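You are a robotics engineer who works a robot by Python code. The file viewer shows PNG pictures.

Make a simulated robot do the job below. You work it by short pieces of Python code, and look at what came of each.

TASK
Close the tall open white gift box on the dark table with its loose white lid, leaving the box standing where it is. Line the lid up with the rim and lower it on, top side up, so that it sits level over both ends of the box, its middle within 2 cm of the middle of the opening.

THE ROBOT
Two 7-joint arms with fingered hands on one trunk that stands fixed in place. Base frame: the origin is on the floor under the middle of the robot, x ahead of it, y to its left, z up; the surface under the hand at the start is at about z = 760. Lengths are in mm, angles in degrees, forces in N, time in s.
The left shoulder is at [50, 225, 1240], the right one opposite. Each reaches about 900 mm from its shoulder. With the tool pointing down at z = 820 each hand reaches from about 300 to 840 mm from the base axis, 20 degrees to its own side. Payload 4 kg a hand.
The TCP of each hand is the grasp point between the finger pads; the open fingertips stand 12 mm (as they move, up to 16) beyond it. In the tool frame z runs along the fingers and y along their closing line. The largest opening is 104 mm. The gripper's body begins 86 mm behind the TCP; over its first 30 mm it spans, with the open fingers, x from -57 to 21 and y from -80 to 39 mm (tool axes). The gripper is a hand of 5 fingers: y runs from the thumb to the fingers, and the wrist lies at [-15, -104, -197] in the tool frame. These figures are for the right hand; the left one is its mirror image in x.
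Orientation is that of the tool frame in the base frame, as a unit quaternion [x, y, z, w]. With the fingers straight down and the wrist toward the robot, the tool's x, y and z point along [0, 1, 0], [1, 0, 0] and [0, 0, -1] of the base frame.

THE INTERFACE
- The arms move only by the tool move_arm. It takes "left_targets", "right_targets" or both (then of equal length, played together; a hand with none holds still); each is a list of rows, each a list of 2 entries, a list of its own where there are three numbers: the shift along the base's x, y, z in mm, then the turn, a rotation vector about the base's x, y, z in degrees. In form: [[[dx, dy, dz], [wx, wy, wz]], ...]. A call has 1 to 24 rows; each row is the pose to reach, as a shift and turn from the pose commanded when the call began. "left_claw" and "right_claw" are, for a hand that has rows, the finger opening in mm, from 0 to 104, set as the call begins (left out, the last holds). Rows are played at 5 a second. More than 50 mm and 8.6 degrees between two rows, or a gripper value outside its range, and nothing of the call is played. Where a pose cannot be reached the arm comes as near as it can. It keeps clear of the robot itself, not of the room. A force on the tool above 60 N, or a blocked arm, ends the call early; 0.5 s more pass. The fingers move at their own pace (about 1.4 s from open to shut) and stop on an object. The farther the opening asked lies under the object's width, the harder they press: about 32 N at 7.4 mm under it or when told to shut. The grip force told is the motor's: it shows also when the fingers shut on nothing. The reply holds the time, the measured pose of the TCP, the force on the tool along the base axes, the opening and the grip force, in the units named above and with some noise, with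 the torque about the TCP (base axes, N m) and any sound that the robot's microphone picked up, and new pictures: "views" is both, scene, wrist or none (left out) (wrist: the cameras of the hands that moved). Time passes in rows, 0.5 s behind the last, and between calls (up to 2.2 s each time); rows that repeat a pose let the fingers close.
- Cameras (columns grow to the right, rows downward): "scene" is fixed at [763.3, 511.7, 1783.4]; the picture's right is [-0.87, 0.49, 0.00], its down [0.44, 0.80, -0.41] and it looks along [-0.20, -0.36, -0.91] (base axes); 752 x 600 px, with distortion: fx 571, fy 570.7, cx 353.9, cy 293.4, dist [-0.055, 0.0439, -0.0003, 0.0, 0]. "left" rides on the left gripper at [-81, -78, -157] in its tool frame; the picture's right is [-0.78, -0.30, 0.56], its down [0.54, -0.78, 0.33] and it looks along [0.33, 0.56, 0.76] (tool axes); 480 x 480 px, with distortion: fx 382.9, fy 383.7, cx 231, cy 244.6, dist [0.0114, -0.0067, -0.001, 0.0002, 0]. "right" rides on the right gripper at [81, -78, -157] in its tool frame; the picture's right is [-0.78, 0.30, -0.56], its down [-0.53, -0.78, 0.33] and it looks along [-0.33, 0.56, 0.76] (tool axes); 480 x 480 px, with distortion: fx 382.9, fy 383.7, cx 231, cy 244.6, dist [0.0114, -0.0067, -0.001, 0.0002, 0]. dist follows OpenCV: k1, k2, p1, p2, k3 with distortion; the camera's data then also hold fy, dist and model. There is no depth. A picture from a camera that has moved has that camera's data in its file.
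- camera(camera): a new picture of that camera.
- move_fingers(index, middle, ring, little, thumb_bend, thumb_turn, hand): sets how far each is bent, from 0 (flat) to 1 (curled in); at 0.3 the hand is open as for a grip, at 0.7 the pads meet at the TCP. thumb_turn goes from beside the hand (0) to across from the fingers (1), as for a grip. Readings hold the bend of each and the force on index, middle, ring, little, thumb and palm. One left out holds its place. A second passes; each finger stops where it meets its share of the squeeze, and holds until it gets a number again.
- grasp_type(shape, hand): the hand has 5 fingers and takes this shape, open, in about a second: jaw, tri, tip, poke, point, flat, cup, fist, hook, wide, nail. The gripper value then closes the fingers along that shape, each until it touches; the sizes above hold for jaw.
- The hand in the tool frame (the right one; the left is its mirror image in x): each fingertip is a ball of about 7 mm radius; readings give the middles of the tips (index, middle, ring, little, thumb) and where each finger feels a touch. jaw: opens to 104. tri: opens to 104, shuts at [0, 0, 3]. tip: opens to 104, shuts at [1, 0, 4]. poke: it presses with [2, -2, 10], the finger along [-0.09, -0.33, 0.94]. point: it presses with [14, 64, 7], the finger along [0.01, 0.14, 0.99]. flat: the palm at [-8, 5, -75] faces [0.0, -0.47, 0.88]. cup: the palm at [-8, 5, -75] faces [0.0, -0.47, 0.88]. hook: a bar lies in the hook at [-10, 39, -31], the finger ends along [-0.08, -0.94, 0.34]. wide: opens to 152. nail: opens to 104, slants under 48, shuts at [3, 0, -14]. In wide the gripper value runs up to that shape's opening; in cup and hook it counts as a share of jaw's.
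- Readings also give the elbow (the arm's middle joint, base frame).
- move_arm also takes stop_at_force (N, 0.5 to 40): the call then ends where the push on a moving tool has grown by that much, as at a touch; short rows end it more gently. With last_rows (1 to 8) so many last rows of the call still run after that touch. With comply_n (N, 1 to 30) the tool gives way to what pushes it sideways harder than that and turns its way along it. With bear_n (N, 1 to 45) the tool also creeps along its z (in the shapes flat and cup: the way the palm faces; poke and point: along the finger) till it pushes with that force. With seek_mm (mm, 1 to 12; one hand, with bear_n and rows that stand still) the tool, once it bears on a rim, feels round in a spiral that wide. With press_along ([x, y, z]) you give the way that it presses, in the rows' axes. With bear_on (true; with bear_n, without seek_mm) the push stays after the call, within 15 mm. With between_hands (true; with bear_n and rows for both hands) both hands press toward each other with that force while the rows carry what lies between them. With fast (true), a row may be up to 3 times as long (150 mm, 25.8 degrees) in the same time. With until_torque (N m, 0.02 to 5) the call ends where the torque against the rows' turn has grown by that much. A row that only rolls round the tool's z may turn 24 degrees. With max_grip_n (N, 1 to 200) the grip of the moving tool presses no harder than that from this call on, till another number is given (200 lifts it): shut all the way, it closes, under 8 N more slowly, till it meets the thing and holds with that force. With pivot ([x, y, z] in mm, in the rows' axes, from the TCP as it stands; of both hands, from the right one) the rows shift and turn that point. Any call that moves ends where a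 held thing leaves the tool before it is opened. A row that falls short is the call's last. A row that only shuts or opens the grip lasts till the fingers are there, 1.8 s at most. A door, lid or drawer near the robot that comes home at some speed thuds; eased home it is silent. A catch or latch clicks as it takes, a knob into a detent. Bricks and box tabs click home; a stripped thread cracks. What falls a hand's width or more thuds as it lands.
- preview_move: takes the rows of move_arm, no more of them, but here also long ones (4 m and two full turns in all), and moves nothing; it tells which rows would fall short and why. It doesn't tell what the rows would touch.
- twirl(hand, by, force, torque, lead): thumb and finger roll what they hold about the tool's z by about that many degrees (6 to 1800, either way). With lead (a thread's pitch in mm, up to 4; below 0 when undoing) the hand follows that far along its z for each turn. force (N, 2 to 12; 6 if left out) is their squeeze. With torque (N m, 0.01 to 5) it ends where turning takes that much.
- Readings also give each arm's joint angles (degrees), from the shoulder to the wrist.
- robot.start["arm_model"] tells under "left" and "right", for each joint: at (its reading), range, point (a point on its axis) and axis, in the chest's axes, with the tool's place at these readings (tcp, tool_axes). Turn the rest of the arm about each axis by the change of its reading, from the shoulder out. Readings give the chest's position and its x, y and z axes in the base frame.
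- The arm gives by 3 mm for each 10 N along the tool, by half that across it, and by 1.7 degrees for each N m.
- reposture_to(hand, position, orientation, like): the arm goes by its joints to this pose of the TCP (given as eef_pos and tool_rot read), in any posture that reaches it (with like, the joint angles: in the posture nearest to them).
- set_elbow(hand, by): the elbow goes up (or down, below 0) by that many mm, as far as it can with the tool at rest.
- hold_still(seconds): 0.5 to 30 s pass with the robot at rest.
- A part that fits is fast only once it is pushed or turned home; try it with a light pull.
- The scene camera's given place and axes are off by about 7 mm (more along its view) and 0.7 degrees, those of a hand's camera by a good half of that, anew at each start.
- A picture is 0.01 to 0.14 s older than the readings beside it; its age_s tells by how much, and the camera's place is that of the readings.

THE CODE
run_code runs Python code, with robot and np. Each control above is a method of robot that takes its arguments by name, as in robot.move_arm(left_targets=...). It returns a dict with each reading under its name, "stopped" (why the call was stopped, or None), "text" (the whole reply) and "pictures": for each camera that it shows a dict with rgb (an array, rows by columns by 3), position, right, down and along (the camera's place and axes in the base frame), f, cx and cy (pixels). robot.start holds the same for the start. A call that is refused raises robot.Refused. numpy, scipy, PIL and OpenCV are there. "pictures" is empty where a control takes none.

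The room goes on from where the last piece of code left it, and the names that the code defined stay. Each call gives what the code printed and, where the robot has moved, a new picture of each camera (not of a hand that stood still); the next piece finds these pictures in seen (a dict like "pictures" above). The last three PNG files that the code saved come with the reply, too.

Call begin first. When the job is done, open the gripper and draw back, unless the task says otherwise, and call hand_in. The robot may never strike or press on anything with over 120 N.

Request:
begin()

```text
The code runs in /workdir/runs/start0.
time: 0.0
left_eef_pos: [414.6, 413.2, 1153.1]
left_tool_rot: [0.59, 0.807, 0.0, 0.0]
left_ft_force: [0.3, -0.8, -0.2]
left_ft_torque: [0.03, 0.0, -0.02]
left_finger_gap: 103.6
left_gripper_force: 0.1
left_shape: jaw
left_bend: [0.3, 0.3, 0.3, 0.3, 0.3, 0.97]
left_finger forces: [0.0, 0.1, 0.1, 0.0, 0.0, 0.0]
left_fingertips: [[-6.7, 58.3, 2.7], [10.6, 58.5, 4.1], [27.8, 59.8, -0.2], [43.4, 57.2, -17.9], [0.4, -58.9, 2.0]]
left_joint angles: [-0.3, 84.1, 26.3, 128.8, 71.7, -91.6, 50.6]
left_elbow: [68.1, 574.3, 1210.6]
right_eef_pos: [508.0, -0.1, 1145.6]
right_tool_rot: [0.59, 0.807, 0.0, 0.0]
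right_ft_force: [0.3, 0.0, 0.2]
right_ft_torque: [-0.04, -0.01, 0.03]
right_finger_gap: 103.5
right_gripper_force: 0.0
right_shape: jaw
right_bend: [0.3, 0.3, 0.3, 0.3, 0.3, 0.97]
right_finger forces: [0.1, 0.0, 0.0, 0.0, 0.0, 0.0]
right_fingertips: [[6.0, 57.8, 2.7], [-10.5, 59.6, 4.8], [-27.8, 59.0, 0.7], [-43.7, 57.3, -18.8], [0.0, -58.8, 1.9]]
right_joint angles: [76.4, 19.7, -56.6, 111.3, 52.2, -103.4, 55.5]
right_elbow: [379.4, -327.3, 1171.0]
chest position: [-1.7, -1.4, 1239.3]
chest axes: [[1.0, 0.0, 0.0], [0.0, 1.0, 0.0], [0.0, 0.0, 1.0]]
at 0 s; pictures: scene, right, left
```

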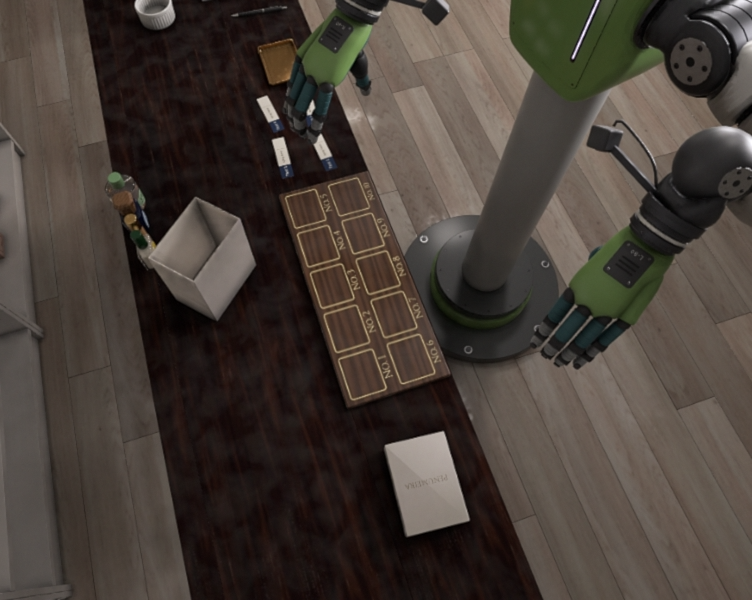

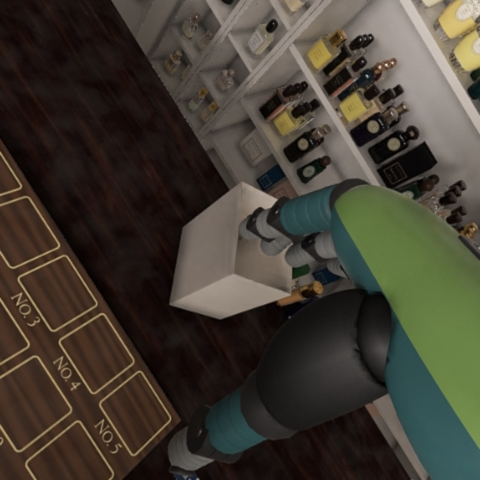

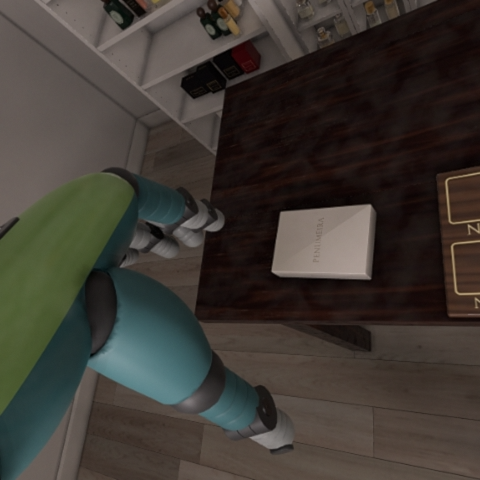

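```python
import numpy as np, cv2, json
from PIL import Image
S=robot.start
print(S.keys())
for k,v in S['pictures'].items():
    print(k,{a:(b if a!='rgb' else b.shape) for a,b in v.items()})
print(json.dumps(S['arm_model'],default=lambda o:o.tolist()))
def crop(p,x0,y0,x1,y1,s,name,gain=1.0):
    im=p['rgb'][y0:y1,x0:x1]
    im=np.clip(im.astype(float)*gain,0,255).astype(np.uint8)
    im=cv2.resize(im,None,fx=s,fy=s,interpolation=cv2.INTER_CUBIC)
    Image.fromarray(im).save(name)
P0=S['pictures']
crop(P0['scene'],90,160,280,340,5,'a.png',1.3)
crop(P0['scene'],360,410,500,550,6,'b.png',1.3)
crop(P0['left'],250,180,400,300,6,'c.png',1.3)
```

```text
dict_keys(['stopped', 'text', 'time', 'left_eef_pos', 'left_tool_rot', 'left_ft_force', 'left_ft_torque', 'left_finger_gap', 'left_gripper_force', 'left_shape', 'left_bend', 'left_finger forces', 'left_fingertips', 'left_joint angles', 'left_elbow', 'right_eef_pos', 'right_tool_rot', 'right_ft_force', 'right_ft_torque', 'right_finger_gap', 'right_gripper_force', 'right_shape', 'right_bend', 'right_finger forces', 'right_fingertips', 'right_joint angles', 'right_elbow', 'chest position', 'chest axes', 'pictures', 'arm_model'])
scene {'position': array([ 763.3,  511.7, 1783.4]), 'right': array([-0.8732,  0.4873,  0.    ]), 'down': array([ 0.444 ,  0.7956, -0.4121]), 'along': array([-0.2008, -0.3598, -0.9111]), 'f': 571.0, 'cx': 353.9, 'cy': 293.4, 'fy': 570.7, 'dist': array([-0.055 ,  0.0439, -0.0003,  0.    ,  0.    ]), 'model': 'radial', 'age_s': 0.103, 'rgb': (600, 752, 3)}
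right {'position': array([ 408.6,   53.7, 1301.7]), 'right': array([ 0.5166, -0.6504,  0.5568]), 'down': array([-0.5794, -0.7443, -0.332 ]), 'along': array([ 0.6303, -0.1511, -0.7614]), 'f': 382.9, 'cx': 231.0, 'cy': 244.6, 'fy': 383.7, 'dist': array([ 0.0114, -0.0067, -0.001 ,  0.0002,  0.    ]), 'model': 'radial', 'age_s': 0.097, 'rgb': (480, 480, 3)}
left {'position': array([ 365.2,  311.3, 1309.3]), 'right': array([-0.0476, -0.8281, -0.5585]), 'down': array([-0.9028,  0.275 , -0.3308]), 'along': array([ 0.4276,  0.4884, -0.7607]), 'f': 382.9, 'cx': 231.0, 'cy': 244.6, 'fy': 383.7, 'dist': array([ 0.0114, -0.0067, -0.001 ,  0.0002,  0.    ]), 'model': 'radial', 'age_s': 0.116, 'rgb': (480, 480, 3)}
{"left": {"at": [-0.29, 84.11, 26.28, 128.8, 71.66, -91.56, 50.55], "range": [[-66.0, 170.0], [-23.0, 147.0], [-147.0, 147.0], [2.0, 144.0], [-164.0, 164.0], [-115.0, 115.0], [-172.0, 172.0]], "point": [[50.0, 155.0, 0.0], [50.0, 225.0, 0.0], [50.0, 329.4, -10.8], [67.8, 574.1, -27.2], [153.1, 528.1, 19.3], [310.3, 396.1, 110.0], [341.9, 406.1, 66.0]], "axis": [[0.0, -1.0, 0.0], [1.0, 0.0, -0.0052], [0.0005, -0.9947, 0.1026], [0.4382, -0.092, -0.8942], [-0.7009, 0.5879, -0.4039], [-0.3963, -0.7918, -0.4647], [-0.5737, -0.1816, 0.7987]], "slides": [false, false, false, false, false, false, false], "tcp": [414.4, 413.3, -87.3], "tool_axes": [[-0.3017, 0.9534, 0.0], [0.9534, 0.3017, 0.0], [-0.0001, 0.0, -1.0]]}, "right": {"at": [76.41, 19.74, -56.62, 111.26, 52.16, -103.42, 55.52], "range": [[-66.0, 170.0], [-23.0, 147.0], [-147.0, 147.0], [2.0, 144.0], [-164.0, 164.0], [-115.0, 115.0], [-172.0, 172.0]], "point": [[50.0, -155.0, 0.0], [50.0, -225.0, 0.0], [146.1, -260.5, -23.2], [378.3, -327.5, -68.0], [402.9, -237.8, -14.2], [412.9, -45.9, 101.8], [444.4, -36.0, 57.9]], "axis":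 [[0.0, -1.0, 0.0], [-0.235, 0.0, -0.972], [0.9149, -0.3377, -0.2212], [0.0156, -0.5179, 0.8553], [0.0442, 0.8549, 0.5169], [0.7985, -0.3412, 0.4961], [0.5738, 0.1817, -0.7986]], "slides": [false, false, false, false, false, false, false], "tcp": [507.9, -0.1, -95.4], "tool_axes": [[-0.3017, 0.9534, 0.0001], [0.9534, 0.3017, 0.0001], [0.0, 0.0001, -1.0]]}}
at 0 s; pictures: a.png, b.png, c.png
```

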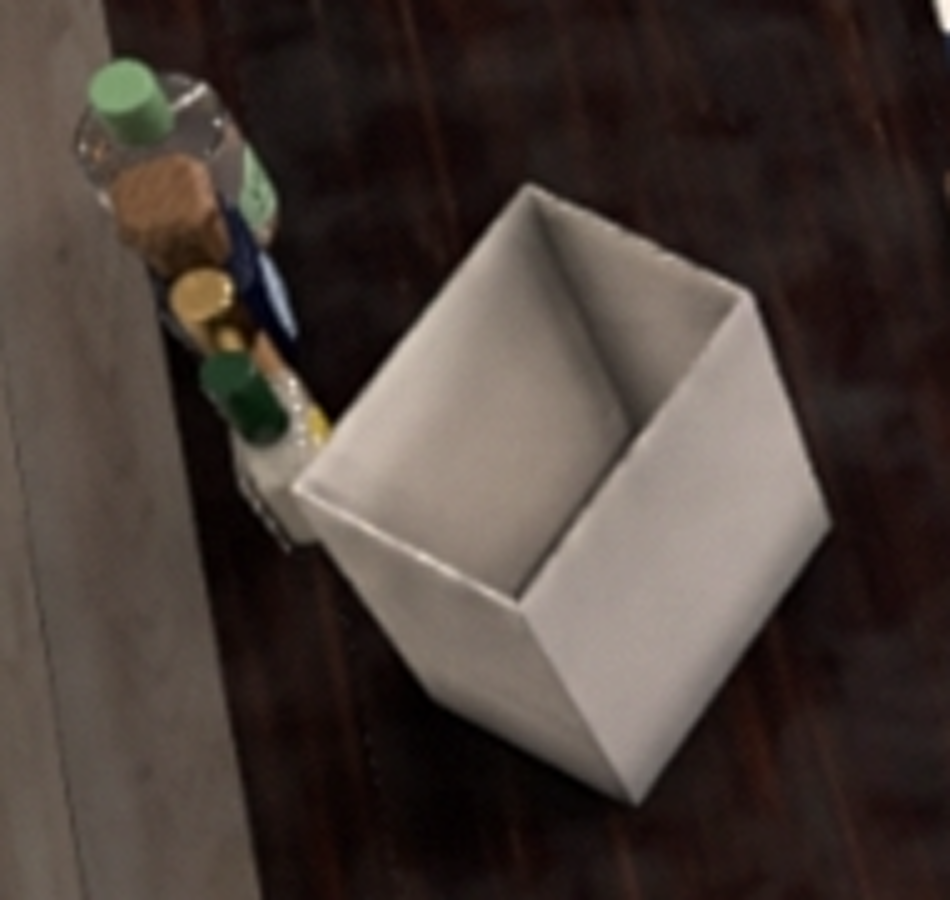

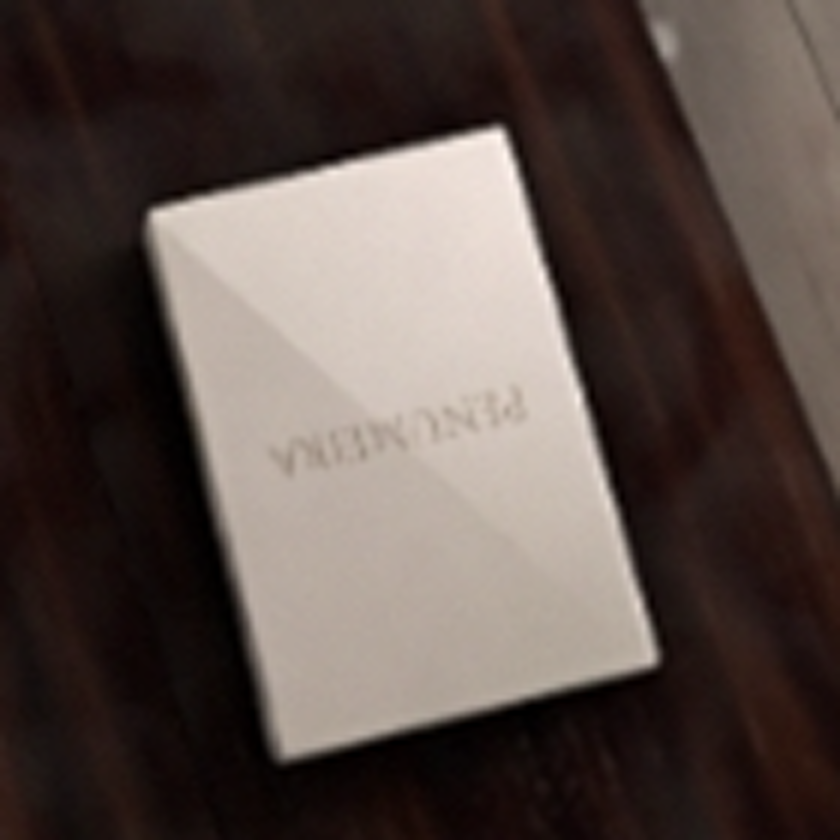

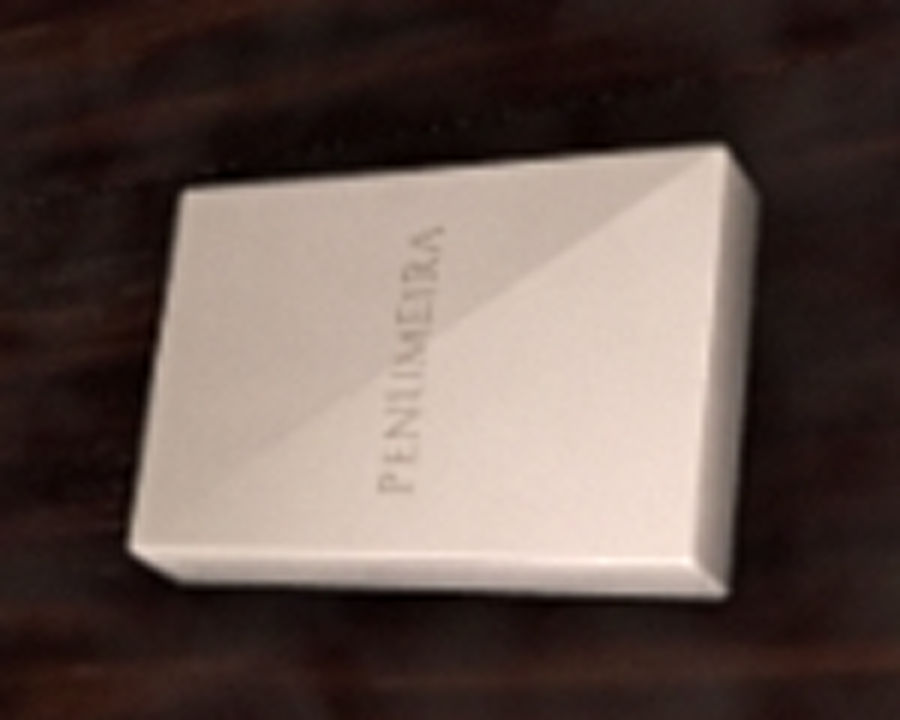

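```python
from scipy.spatial.transform import Rotation as Rot
from scipy.optimize import least_squares
np.set_printoptions(precision=1,suppress=True,linewidth=150)
def Kof(p): return np.array([[p['f'],0,p['cx']],[0,p.get('fy',p['f']),p['cy']],[0,0,1.]])
def Rof(p):
    M=np.array([p['right'],p['down'],p['along']]).T
    return M
def ray(p,uv):
    n=cv2.undistortPoints(np.array([[uv]],float),Kof(p),np.array(p['dist'],float))[0,0]
    d=Rof(p)@np.array([n[0],n[1],1.]); return np.array(p['position'],float),d/np.linalg.norm(d)
def onz(p,uv,z):
    o,d=ray(p,uv); return o+d*(z-o[2])/d[2]
def proj(p,X):
    X=np.atleast_2d(np.array(X,float)); c=(X-p['position'])@Rof(p)
    uv,_=cv2.projectPoints(c.reshape(-1,1,3),np.zeros(3),np.zeros(3),Kof(p),np.array(p['dist'],float))
    return uv[:,0]
def tri(*obs):
    A=np.zeros((3,3));b=np.zeros(3);rs=[]
    for p,uv in obs:
        o,d=ray(p,uv);M=np.eye(3)-np.outer(d,d);A+=M;b+=M@o;rs.append((o,M))
    X=np.linalg.solve(A,b); return X,[round(float(np.linalg.norm(M@(X-o))),1) for o,M in rs]
def unc(x,y,x0,y0,s): return ((x+.5)/s-.5+x0,(y+.5)/s-.5+y0)
sc=P0['scene'];L=P0['left'];Rr=P0['right']
lid_s=[unc(x,y,360,410,6) for x,y in [(148,210),(504,124),(661,662),(280,765)]]
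lid_l=[unc(x,y,250,180,6) for x,y in [(727,144),(694,561),(128,547),(184,190)]]
LT=[]
for a,b in zip(lid_s,lid_l):
    X,e=tri((sc,a),(L,b));print(X,e);LT.append(X)
LT=np.array(LT);print([np.linalg.norm(LT[i]-LT[(i+1)%4]) for i in range(4)])
print('bottom lid',[onz(L,unc(x,y,250,180,6),760) for x,y in [(760,192),(728,599),(180,584)]])
box_t=[unc(x,y,90,160,5) for x,y in [(528,182),(750,292),(520,606),(292,488)]]
box_b=[unc(x,y,90,160,5) for x,y in [(832,524),(637,807),(432,698)]]
print([onz(sc,u,760) for u in box_b])
for z in (900,920,940,960): print(z,[onz(sc,u,z) for u in box_t])
crop(Rr,150,165,330,335,5,'a.png',1.3)
```

```text
[639.3 395.6 807.2] [0.8, 0.8]
[540.3 423.3 809.4] [0.5, 0.5]
[580.8 564.3 805.6] [1.2, 1.2]
[681.7 537.5 800.7] [0.4, 0.4]
[np.float64(102.86522908235807), np.float64(146.7246052937099), np.float64(104.51342889814867), np.float64(148.21291929752536)]
bottom lid [array([648.6, 399.4, 760. ]), array([546.5, 428. , 760. ]), array([586. , 571.1, 760. ])]
[array([678.9, -44.7, 760. ]), array([797.1,  29.9, 760. ]), array([849.6, -52.1, 760. ])]
900 [array([ 728.6, -153.1,  900. ]), array([676.3, -69. , 900. ]), array([798.1,   7.5, 900. ]), array([851. , -74.8, 900. ])]
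920 [array([ 729.4, -138. ,  920. ]), array([678.3, -55.9, 920. ]), array([797.3,  18.9, 920. ]), array([849. , -61.5, 920. ])]
940 [array([ 730.2, -123. ,  940. ]), array([680.3, -42.7, 940. ]), array([796.5,  30.3, 940. ]), array([847. , -48.3, 940. ])]
960 [array([ 731. , -107.9,  960. ]), array([682.2, -29.6, 960. ]), array([795.7,  41.8, 960. ]), array([845., -35., 960.])]
at 0 s; pictures: a.png
```

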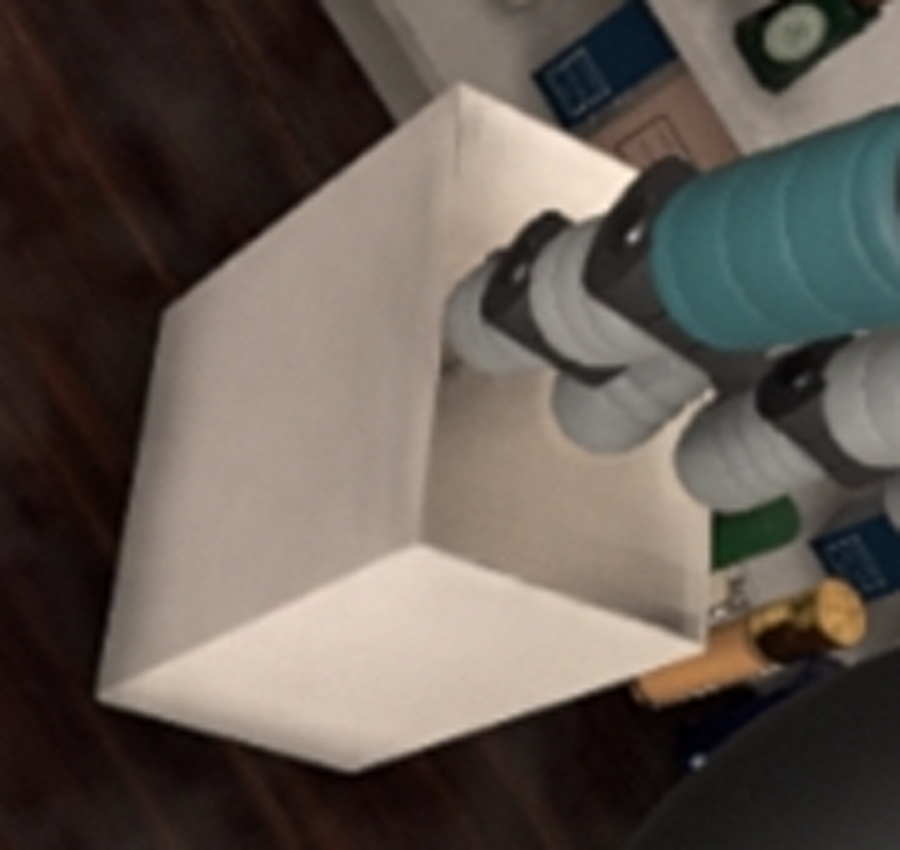

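```python
u=lambda x,y: unc(x,y,150,165,5)
print(tri((sc,box_t[0]),(Rr,u(706,648))))
print(tri((sc,box_t[1]),(Rr,u(420,543))))
print(tri((sc,box_t[2]),(Rr,u(461,82))))
print(tri((sc,box_b[0]),(Rr,u(97,697))))
print(tri((sc,box_b[1]),(Rr,u(163,315))))
print(onz(Rr,u(350,773),760))
crop(P0['left'],0,0,480,480,2,'a.png',1.5)
crop(P0['scene'],0,0,752,600,2,'b.png',1.8)
```

```text
(array([ 730.1, -122.9,  939.4]), [0.4, 0.4])
(array([680.6, -43. , 940.8]), [0.7, 0.7])
(array([796.7,  29.8, 939.6]), [0.3, 0.3])
(array([679.5, -41.6, 766.1]), [0.2, 0.2])
(array([797.2,  30.8, 762.8]), [0.4, 0.4])
[ 731.5 -124.   760. ]
at 0 s; pictures: a.png, b.png
```

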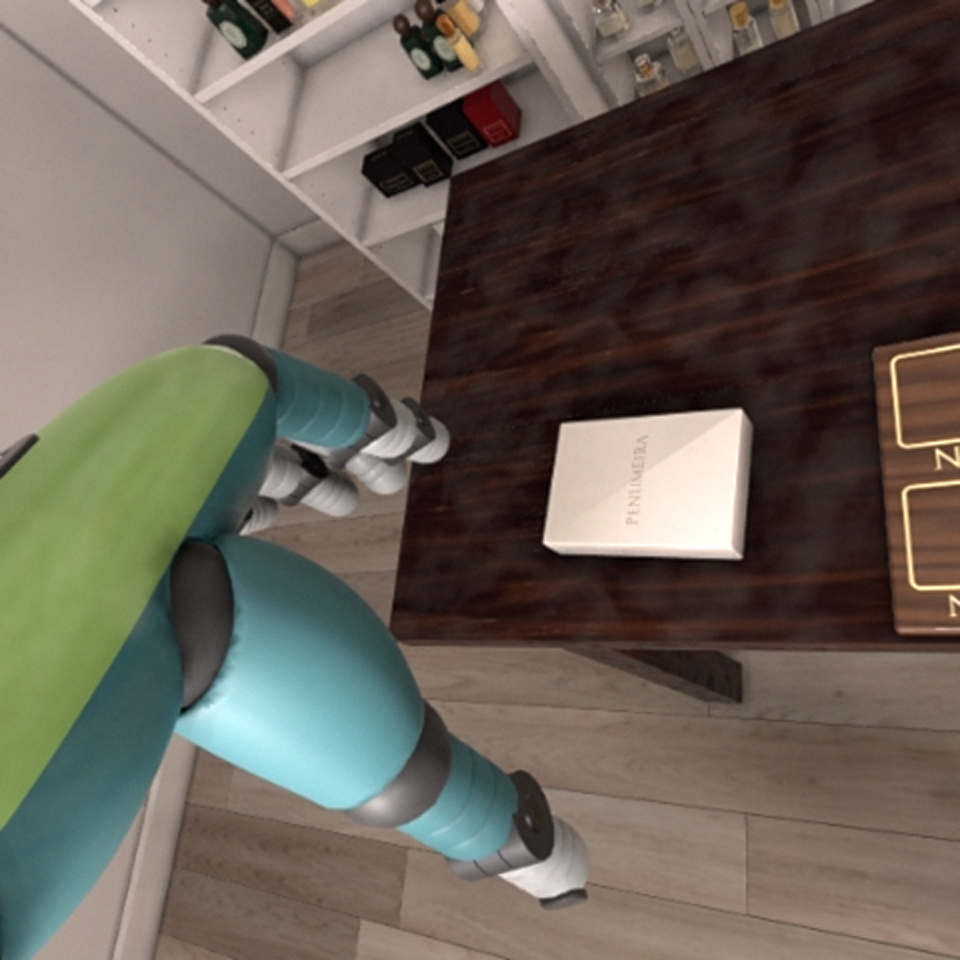

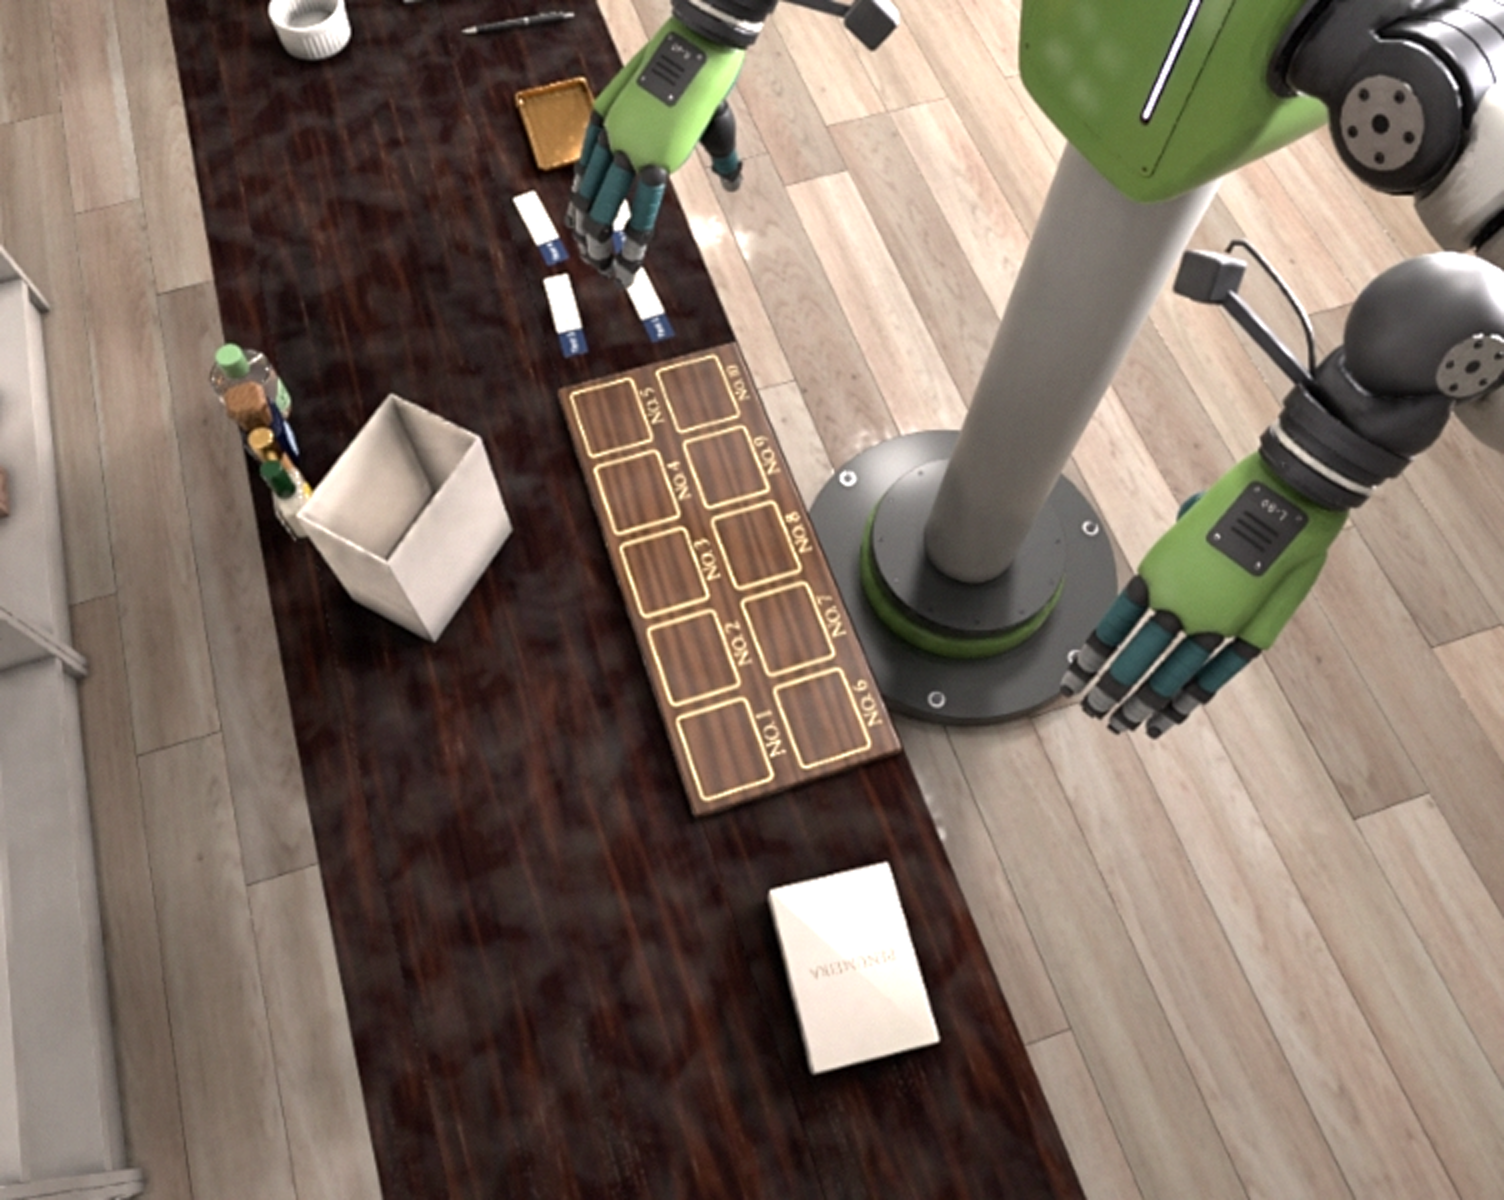

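```python
last=dict(S)
def Ryaw(psi):
    a=np.radians(psi); return np.array([[-np.sin(a),np.cos(a),0],[np.cos(a),np.sin(a),0],[0,0,-1.]]).T
def pose(h,r=None):
    r=r or last
    return np.array(r[h+'_eef_pos'],float),Rot.from_quat(r[h+'_tool_rot']).as_matrix()
CMD={h:pose(h) for h in('left','right')}
CMD['left']=(CMD['left'][0],Ryaw(17.56));CMD['right']=(CMD['right'][0],Ryaw(17.56))
def rows_to(h,p,R,step=30,astep=6,frm=None,nmin=1):
    p0,R0=frm or CMD[h]
    d=np.array(p,float)-p0; w=Rot.from_matrix(R@R0.T).as_rotvec(degrees=True)
    n=max(nmin,int(np.ceil(max(np.linalg.norm(d)/step,np.linalg.norm(w)/astep))))
    return [[(d*i/n).tolist(),(w*i/n).tolist()] for i in range(1,n+1)]
def show(r,h):
    p,R=pose(h,r)
    print(h,'pos',p,'yaw %.1f'%np.degrees(np.arctan2(R[1,1],R[0,1])),'z',np.round(R[:,2],3).tolist(),'F',r[h+'_ft_force'],'T',r[h+'_ft_torque'],'gap',r[h+'_finger_gap'],'grip',r[h+'_gripper_force'],'ff',r[h+'_finger forces'],'stopped',r['stopped'])
def go(h,p,R=None,step=30,astep=6,hold=1,nmin=1,**kw):
    global last
    if R is None: R=CMD[h][1]
    rows=rows_to(h,p,R,step,astep,nmin=nmin); rows+= [rows[-1]]*hold
    assert len(rows)<=24,len(rows)
    r=robot.move_arm(**{h+'_targets':rows},**kw); last=r
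    if r['stopped']: CMD[h]=pose(h,r); print(r['text'])
    else: CMD[h]=(np.array(p,float),R)
    show(r,h); return r
def prev(h,wps):
    p0,R0=CMD[h]
    rows=[[(np.array(p)-p0).tolist(),Rot.from_matrix(R@R0.T).as_rotvec(degrees=True).tolist()] for p,R in wps]
    r=robot.preview_move(**{h+'_targets':rows}); print(r['text'])
prev('left',[([610,480,950],Ryaw(-16)),([610,480,780],Ryaw(-16)),([610,480,1020],Ryaw(-16)),([700,200,1020],Ryaw(-40)),([763,-46,1020],Ryaw(-58)),([763,-46,920],Ryaw(-58))])
```

```text
left hand would fall short: row 5, 6 (row 5: the arm is stretched; short by 21.0 mm and 1.0 degrees; no clear posture reaches the last pose from here; it does with the tool turned by [-7.0, -29.0, 0.0] degrees about the base axes)
left fingertips at the last pose, as now bent (base frame): [[788.0, -98.0, 917.0], [803.0, -90.0, 916.0], [818.0, -82.0, 920.0], [830.0, -71.0, 939.0], [732.0, 4.0, 918.0]]
at 0 s; pictures: scene
```

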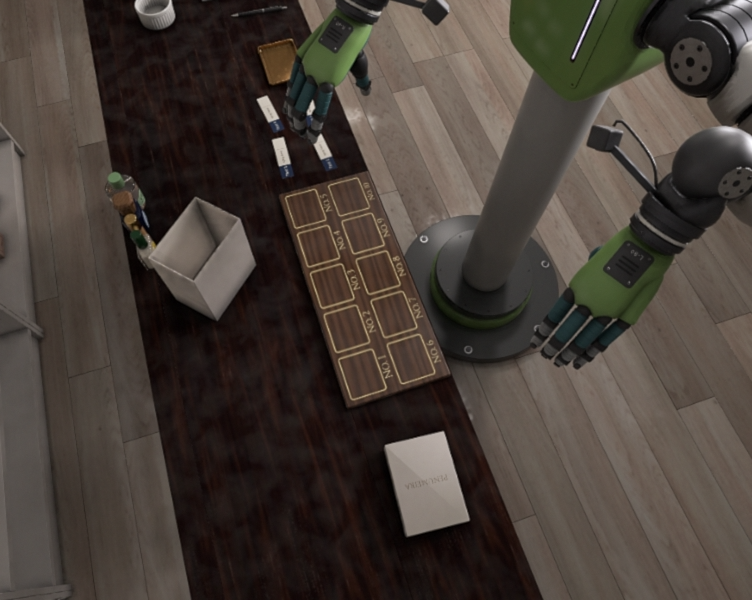

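```python
def Rg(psi,th,ph=0):
    # th: lean about tool y (z leans to +x); ph: lean about tool x (z leans to +y)
    return Ryaw(psi)@Rot.from_euler('y',th,degrees=True).as_matrix()@Rot.from_euler('x',-ph,degrees=True).as_matrix()
sh=np.array([48.3,223.6,1239.3])
for th in (15,20,25,30):
  for ph in (0,5):
    for off in (10,20):
        R=Rg(-58,th,ph); c=np.array([763.5,-46,0])-off*Ryaw(-58)[:,0]
        print(th,ph,off,[round(np.linalg.norm(c+[0,0,z]+R@[15,-104,-197]-sh)) for z in (920,960,1020)])
import io,contextlib
for th,ph,off in [(20,0,15),(25,0,15),(25,4,15),(30,0,15)]:
    c=np.array([763.5,-46,0])-off*Ryaw(-58)[:,0]
    l=np.array([610.5,480,0])-off*Ryaw(-16)[:,0]
    print('==',th,ph,off)
    prev('left',[(l+[0,0,950],Rg(-16,th,ph)),(l+[0,0,778],Rg(-16,th,ph)),(l+[0,0,1020],Rg(-16,th,ph)),([680,200,1020],Rg(-40,th,ph)),(c+[0,0,1020],Rg(-58,th,ph)),(c+[0,0,915],Rg(-58,th,ph)),(c+[10,-5,915],Rg(-58,th,ph))])
```

```text
15 0 10 [666, 659, 654]
15 0 20 [660, 653, 648]
15 5 10 [657, 650, 644]
15 5 20 [650, 643, 637]
20 0 10 [656, 650, 644]
20 0 20 [650, 643, 638]
20 5 10 [647, 640, 634]
20 5 20 [641, 634, 627]
25 0 10 [647, 640, 634]
25 0 20 [642, 634, 628]
25 5 10 [639, 631, 624]
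25 5 20 [633, 625, 618]
30 0 10 [640, 632, 625]
30 0 20 [634, 626, 619]
30 5 10 [631, 623, 615]
30 5 20 [625, 617, 609]
== 20 0 15
left hand would fall short: row 6, 7 (row 6: the arm would meet the other arm; short by 105.0 mm and 0.0 degrees; another posture of the arm reaches the last pose)
left fingertips at the last pose, as now bent (base frame): [[787.0, -110.0, 910.0], [802.0, -103.0, 915.0], [815.0, -96.0, 924.0], [820.0, -89.0, 947.0], [730.0, -8.0, 913.0]]
== 25 0 15
left hand would fall short: row 5, 6, 7 (row 5: the arm would meet the other arm; short by 30.0 mm and 2.0 degrees; another posture of the arm reaches the last pose)
left fingertips at the last pose, as now bent (base frame): [[788.0, -110.0, 909.0], [802.0, -103.0, 916.0], [814.0, -96.0, 926.0], [817.0, -91.0, 950.0], [730.0, -8.0, 913.0]]
== 25 4 15
left hand would fall short: row 5, 6, 7 (row 5: the arm would meet the other arm; short by 17.0 mm and 1.0 degrees; another posture of the arm reaches the last pose)
left fingertips at the last pose, as now bent (base frame): [[786.0, -111.0, 913.0], [800.0, -104.0, 919.0], [812.0, -97.0, 930.0], [815.0, -90.0, 954.0], [732.0, -8.0, 909.0]]
== 30 0 15
left hand would fall short: row 5, 6, 7 (row 5: the arm would meet the other arm; short by 69.0 mm and 5.0 degrees; another posture of the arm reaches the last pose)
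left fingertips at the last pose, as now bent (base frame): [[788.0, -110.0, 909.0], [802.0, -103.0, 917.0], [813.0, -97.0, 929.0], [814.0, -92.0, 953.0], [730.0, -8.0, 913.0]]
at 0 s; pictures: scene
```

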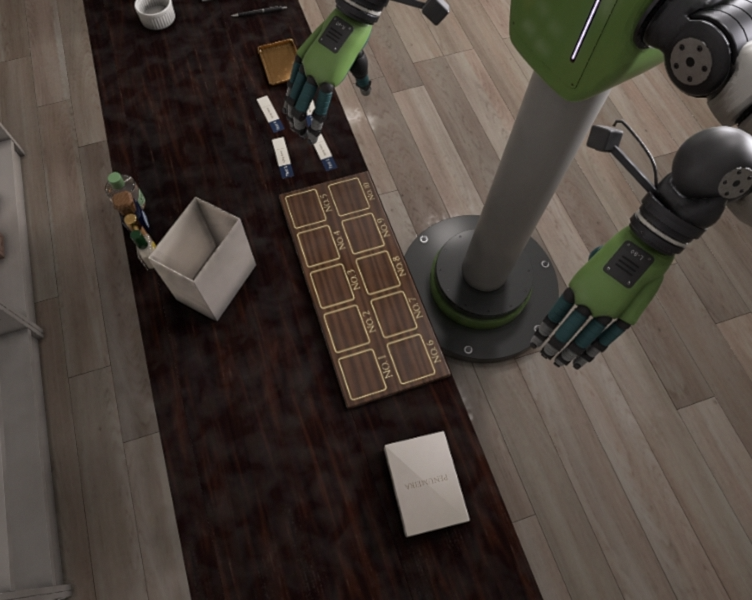

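```python
views=[]
def rec(r,h):
    if h in r['pictures']: views.append(dict(h=h,p=r['pictures'][h],pose=pose(h,r)))
rec(S,'right');rec(S,'left')
CAMP={'right':np.array([81,-78,-157.]),'left':np.array([-81,-78,-157.])}
def camtool(h):
    p=S['pictures'][h];P,R=pose(h,S); return R.T@(p['position']-P),R.T@Rof(p)
CT={h:camtool(h) for h in('left','right')}
def predict(h,P,R,X):
    p=dict(S['pictures'][h]);c,Rc=CT[h];M=R@Rc
    p.update(position=np.array(P)+R@c,right=M[:,0],down=M[:,1],along=M[:,2]);return proj(p,X)
BT=np.array([[730.1,-122.9,940],[680.6,-43,940],[796.7,29.8,940],[847,-48.3,940]])
for P,psi in [([600,-120,1100],25),([580,-250,1080],45),([650,-300,1080],65),([520,-330,1020],50)]:
    print(P,psi,predict('right',P,Ryaw(psi),BT).round().tolist())
prev('right',[([600,-120,1100],Ryaw(25)),([580,-250,1080],Ryaw(45)),([650,-300,1080],Ryaw(65)),([520,-330,1020],Ryaw(50))])
```

```text
[600, -120, 1100] 25 [[221.0, 271.0], [139.0, 230.0], [178.0, 129.0], [244.0, 171.0]]
[580, -250, 1080] 45 [[223.0, 186.0], [160.0, 118.0], [223.0, 70.0], [274.0, 126.0]]
[650, -300, 1080] 65 [[209.0, 176.0], [166.0, 99.0], [249.0, 86.0], [285.0, 149.0]]
[520, -330, 1020] 50 [[288.0, 106.0], [233.0, 34.0], [288.0, 9.0], [332.0, 68.0]]
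every row is in reach
right fingertips at the last pose, as now bent (base frame): [[553.0, -282.0, 1016.0], [566.0, -292.0, 1015.0], [579.0, -303.0, 1019.0], [589.0, -314.0, 1038.0], [482.0, -375.0, 1017.0]]
at 0 s; pictures: scene
```

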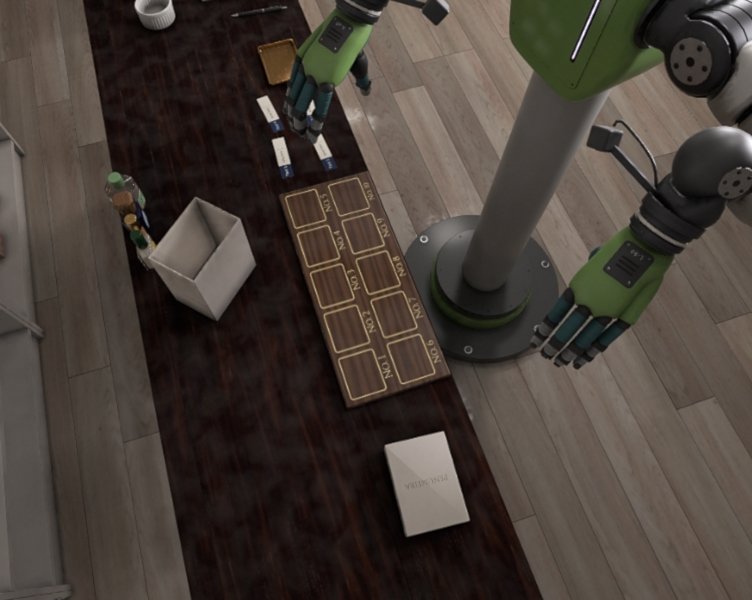

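```python
RV=[]
for i,(P,psi) in enumerate([([600,-120,1100],25),([580,-250,1080],45),([650,-300,1080],65)]):
    r=go('right',P,Ryaw(psi),hold=3)
    r=robot.camera(camera='right'); RV.append(r['pictures']['right']);
    crop(RV[-1],0,0,480,480,2,'v%d.png'%i,1.3)
print(r.keys())
```

```text
right pos [ 600.  -121.  1098.4] yaw 24.9 z [-0.003, 0.002, -1.0] F [0.0, 0.0, 0.1] T [-0.01, 0.03, -0.01] gap 103.5 grip 0.1 ff [0.1, 0.0, 0.1, 0.1, 0.1, 0.0] stopped None
right pos [ 578.4 -249.2 1077.3] yaw 45.2 z [0.004, 0.0, -1.0] F [-0.1, 0.1, -0.3] T [-0.01, -0.03, -0.03] gap 103.6 grip 0.0 ff [0.1, 0.1, 0.0, 0.0, 0.0, 0.1] stopped None
right pos [ 648.8 -298.5 1079.7] yaw 65.0 z [0.001, -0.004, -1.0] F [0.1, -0.1, 0.6] T [-0.03, 0.01, 0.0] gap 103.6 grip 0.0 ff [0.1, 0.1, 0.1, 0.1, 0.0, 0.1] stopped None
dict_keys(['stopped', 'text', 'taken', 'pictures'])
at 5 s; pictures: scene, right, v0.png, v1.png, v2.png
```

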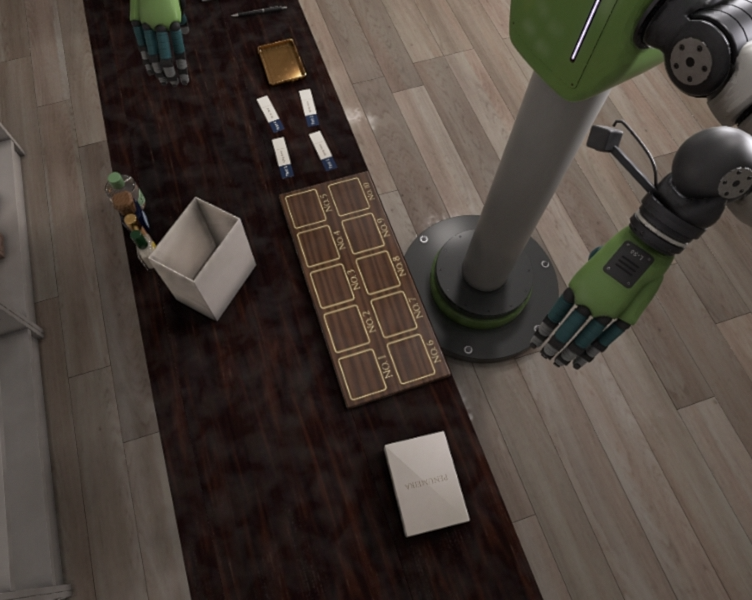

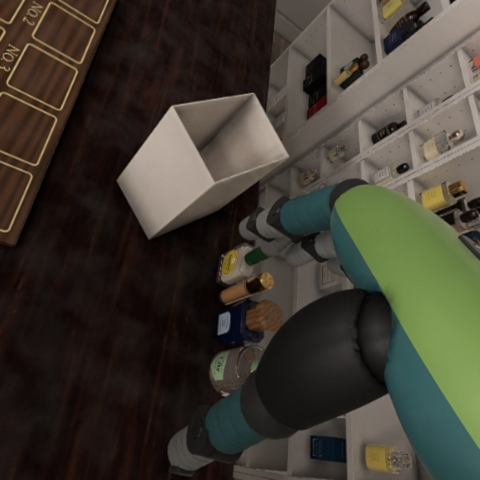

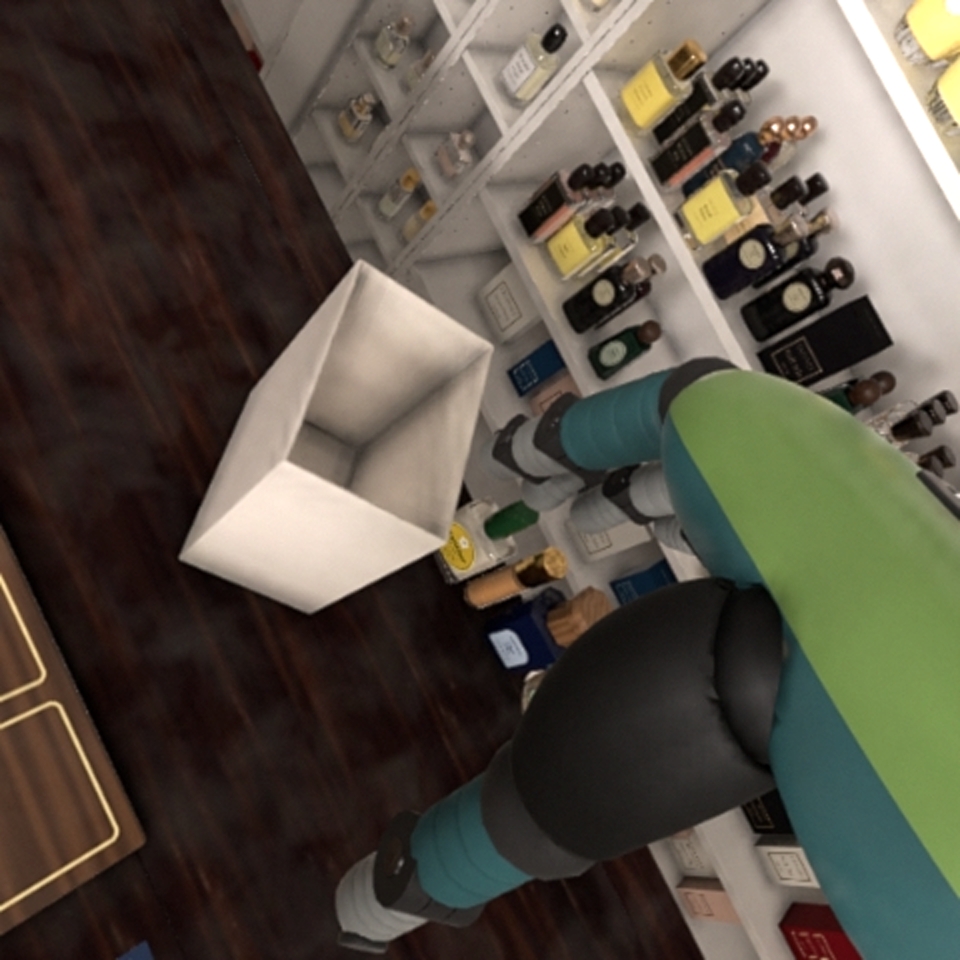

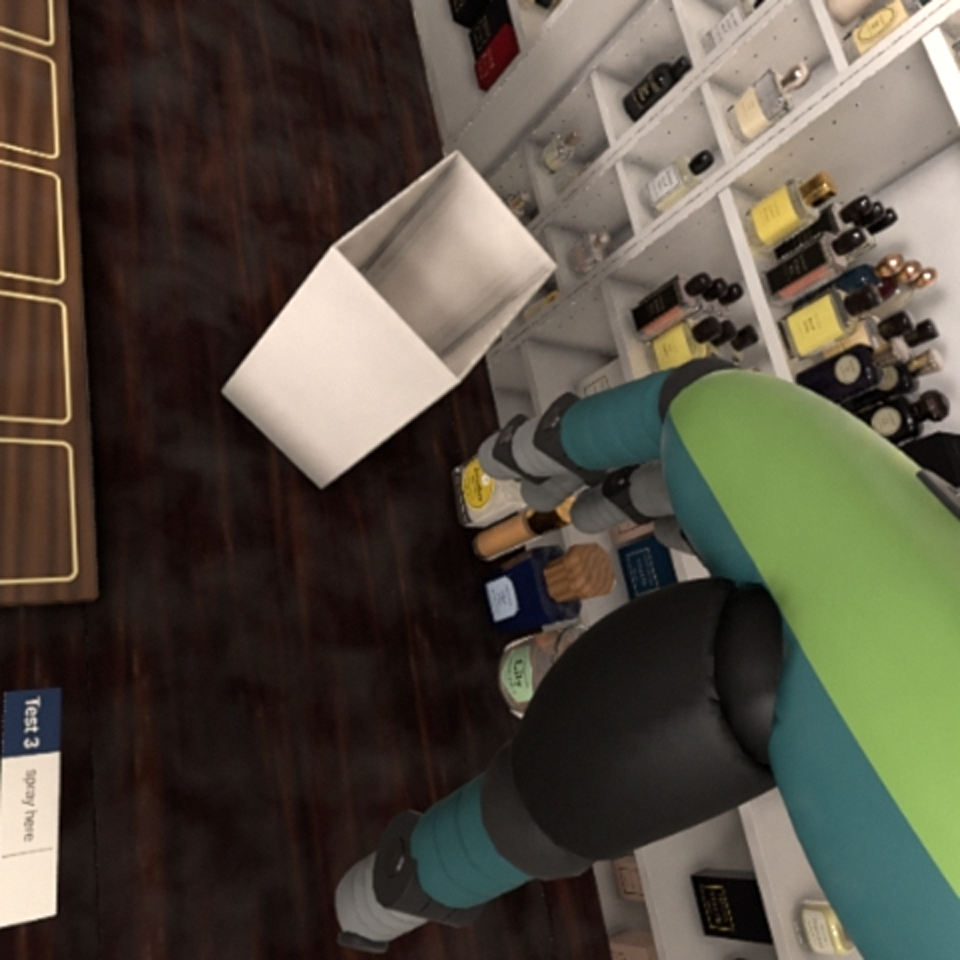

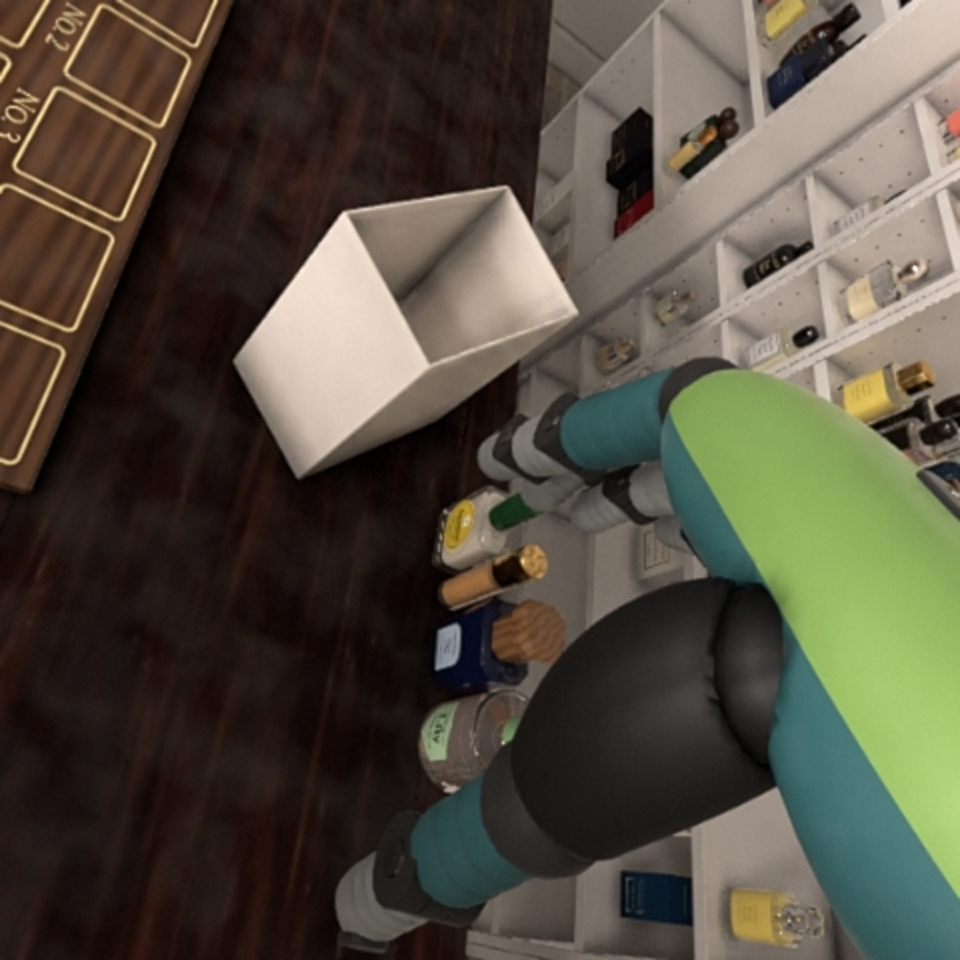

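```python
r=go('right',[560,-400,1080],Ryaw(60),hold=2)
LTt=LT.copy()
cand=[([640,120,1100],Ryaw(-50)),([620,60,1100],Rg(-58,20)),([640,220,1080],Ryaw(-65))]
for P,R in cand: print(P,predict('left',P,R,BT).round().tolist())
cand2=[([560,560,950],Ryaw(-16)),([560,500,900],Ryaw(10)),([560,570,900],Ryaw(-40)),([600,470,880],Rg(-16,20))]
for P,R in cand2: print(P,predict('left',P,R,LTt).round().tolist())
prev('left',cand+cand2)
```

```text
right pos [ 559.6 -400.3 1079. ] yaw 60.2 z [-0.002, -0.001, -1.0] F [-0.2, 0.0, 1.2] T [-0.01, 0.0, -0.03] gap 103.6 grip 0.1 ff [0.0, 0.1, 0.1, 0.0, 0.1, 0.1] stopped None
[640, 120, 1100] [[309.0, 108.0], [337.0, 173.0], [223.0, 235.0], [209.0, 173.0]]
[620, 60, 1100] [[293.0, 137.0], [333.0, 201.0], [249.0, 285.0], [224.0, 224.0]]
[640, 220, 1080] [[251.0, 61.0], [287.0, 98.0], [197.0, 184.0], [173.0, 141.0]]
[560, 560, 950] [[411.0, 142.0], [495.0, 235.0], [314.0, 335.0], [270.0, 240.0]]
[560, 500, 900] [[419.0, 179.0], [438.0, 337.0], [228.0, 339.0], [238.0, 220.0]]
[560, 570, 900] [[307.0, 113.0], [415.0, 151.0], [287.0, 322.0], [210.0, 253.0]]
[600, 470, 880] [[353.0, 181.0], [460.0, 336.0], [271.0, 440.0], [229.0, 307.0]]
every row is in reach
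left fingertips at the last pose, as now bent (base frame): [[654.0, 450.0, 875.0], [660.0, 465.0, 880.0], [665.0, 479.0, 889.0], [664.0, 487.0, 912.0], [543.0, 487.0, 878.0]]
at 7 s; pictures: scene, right
```

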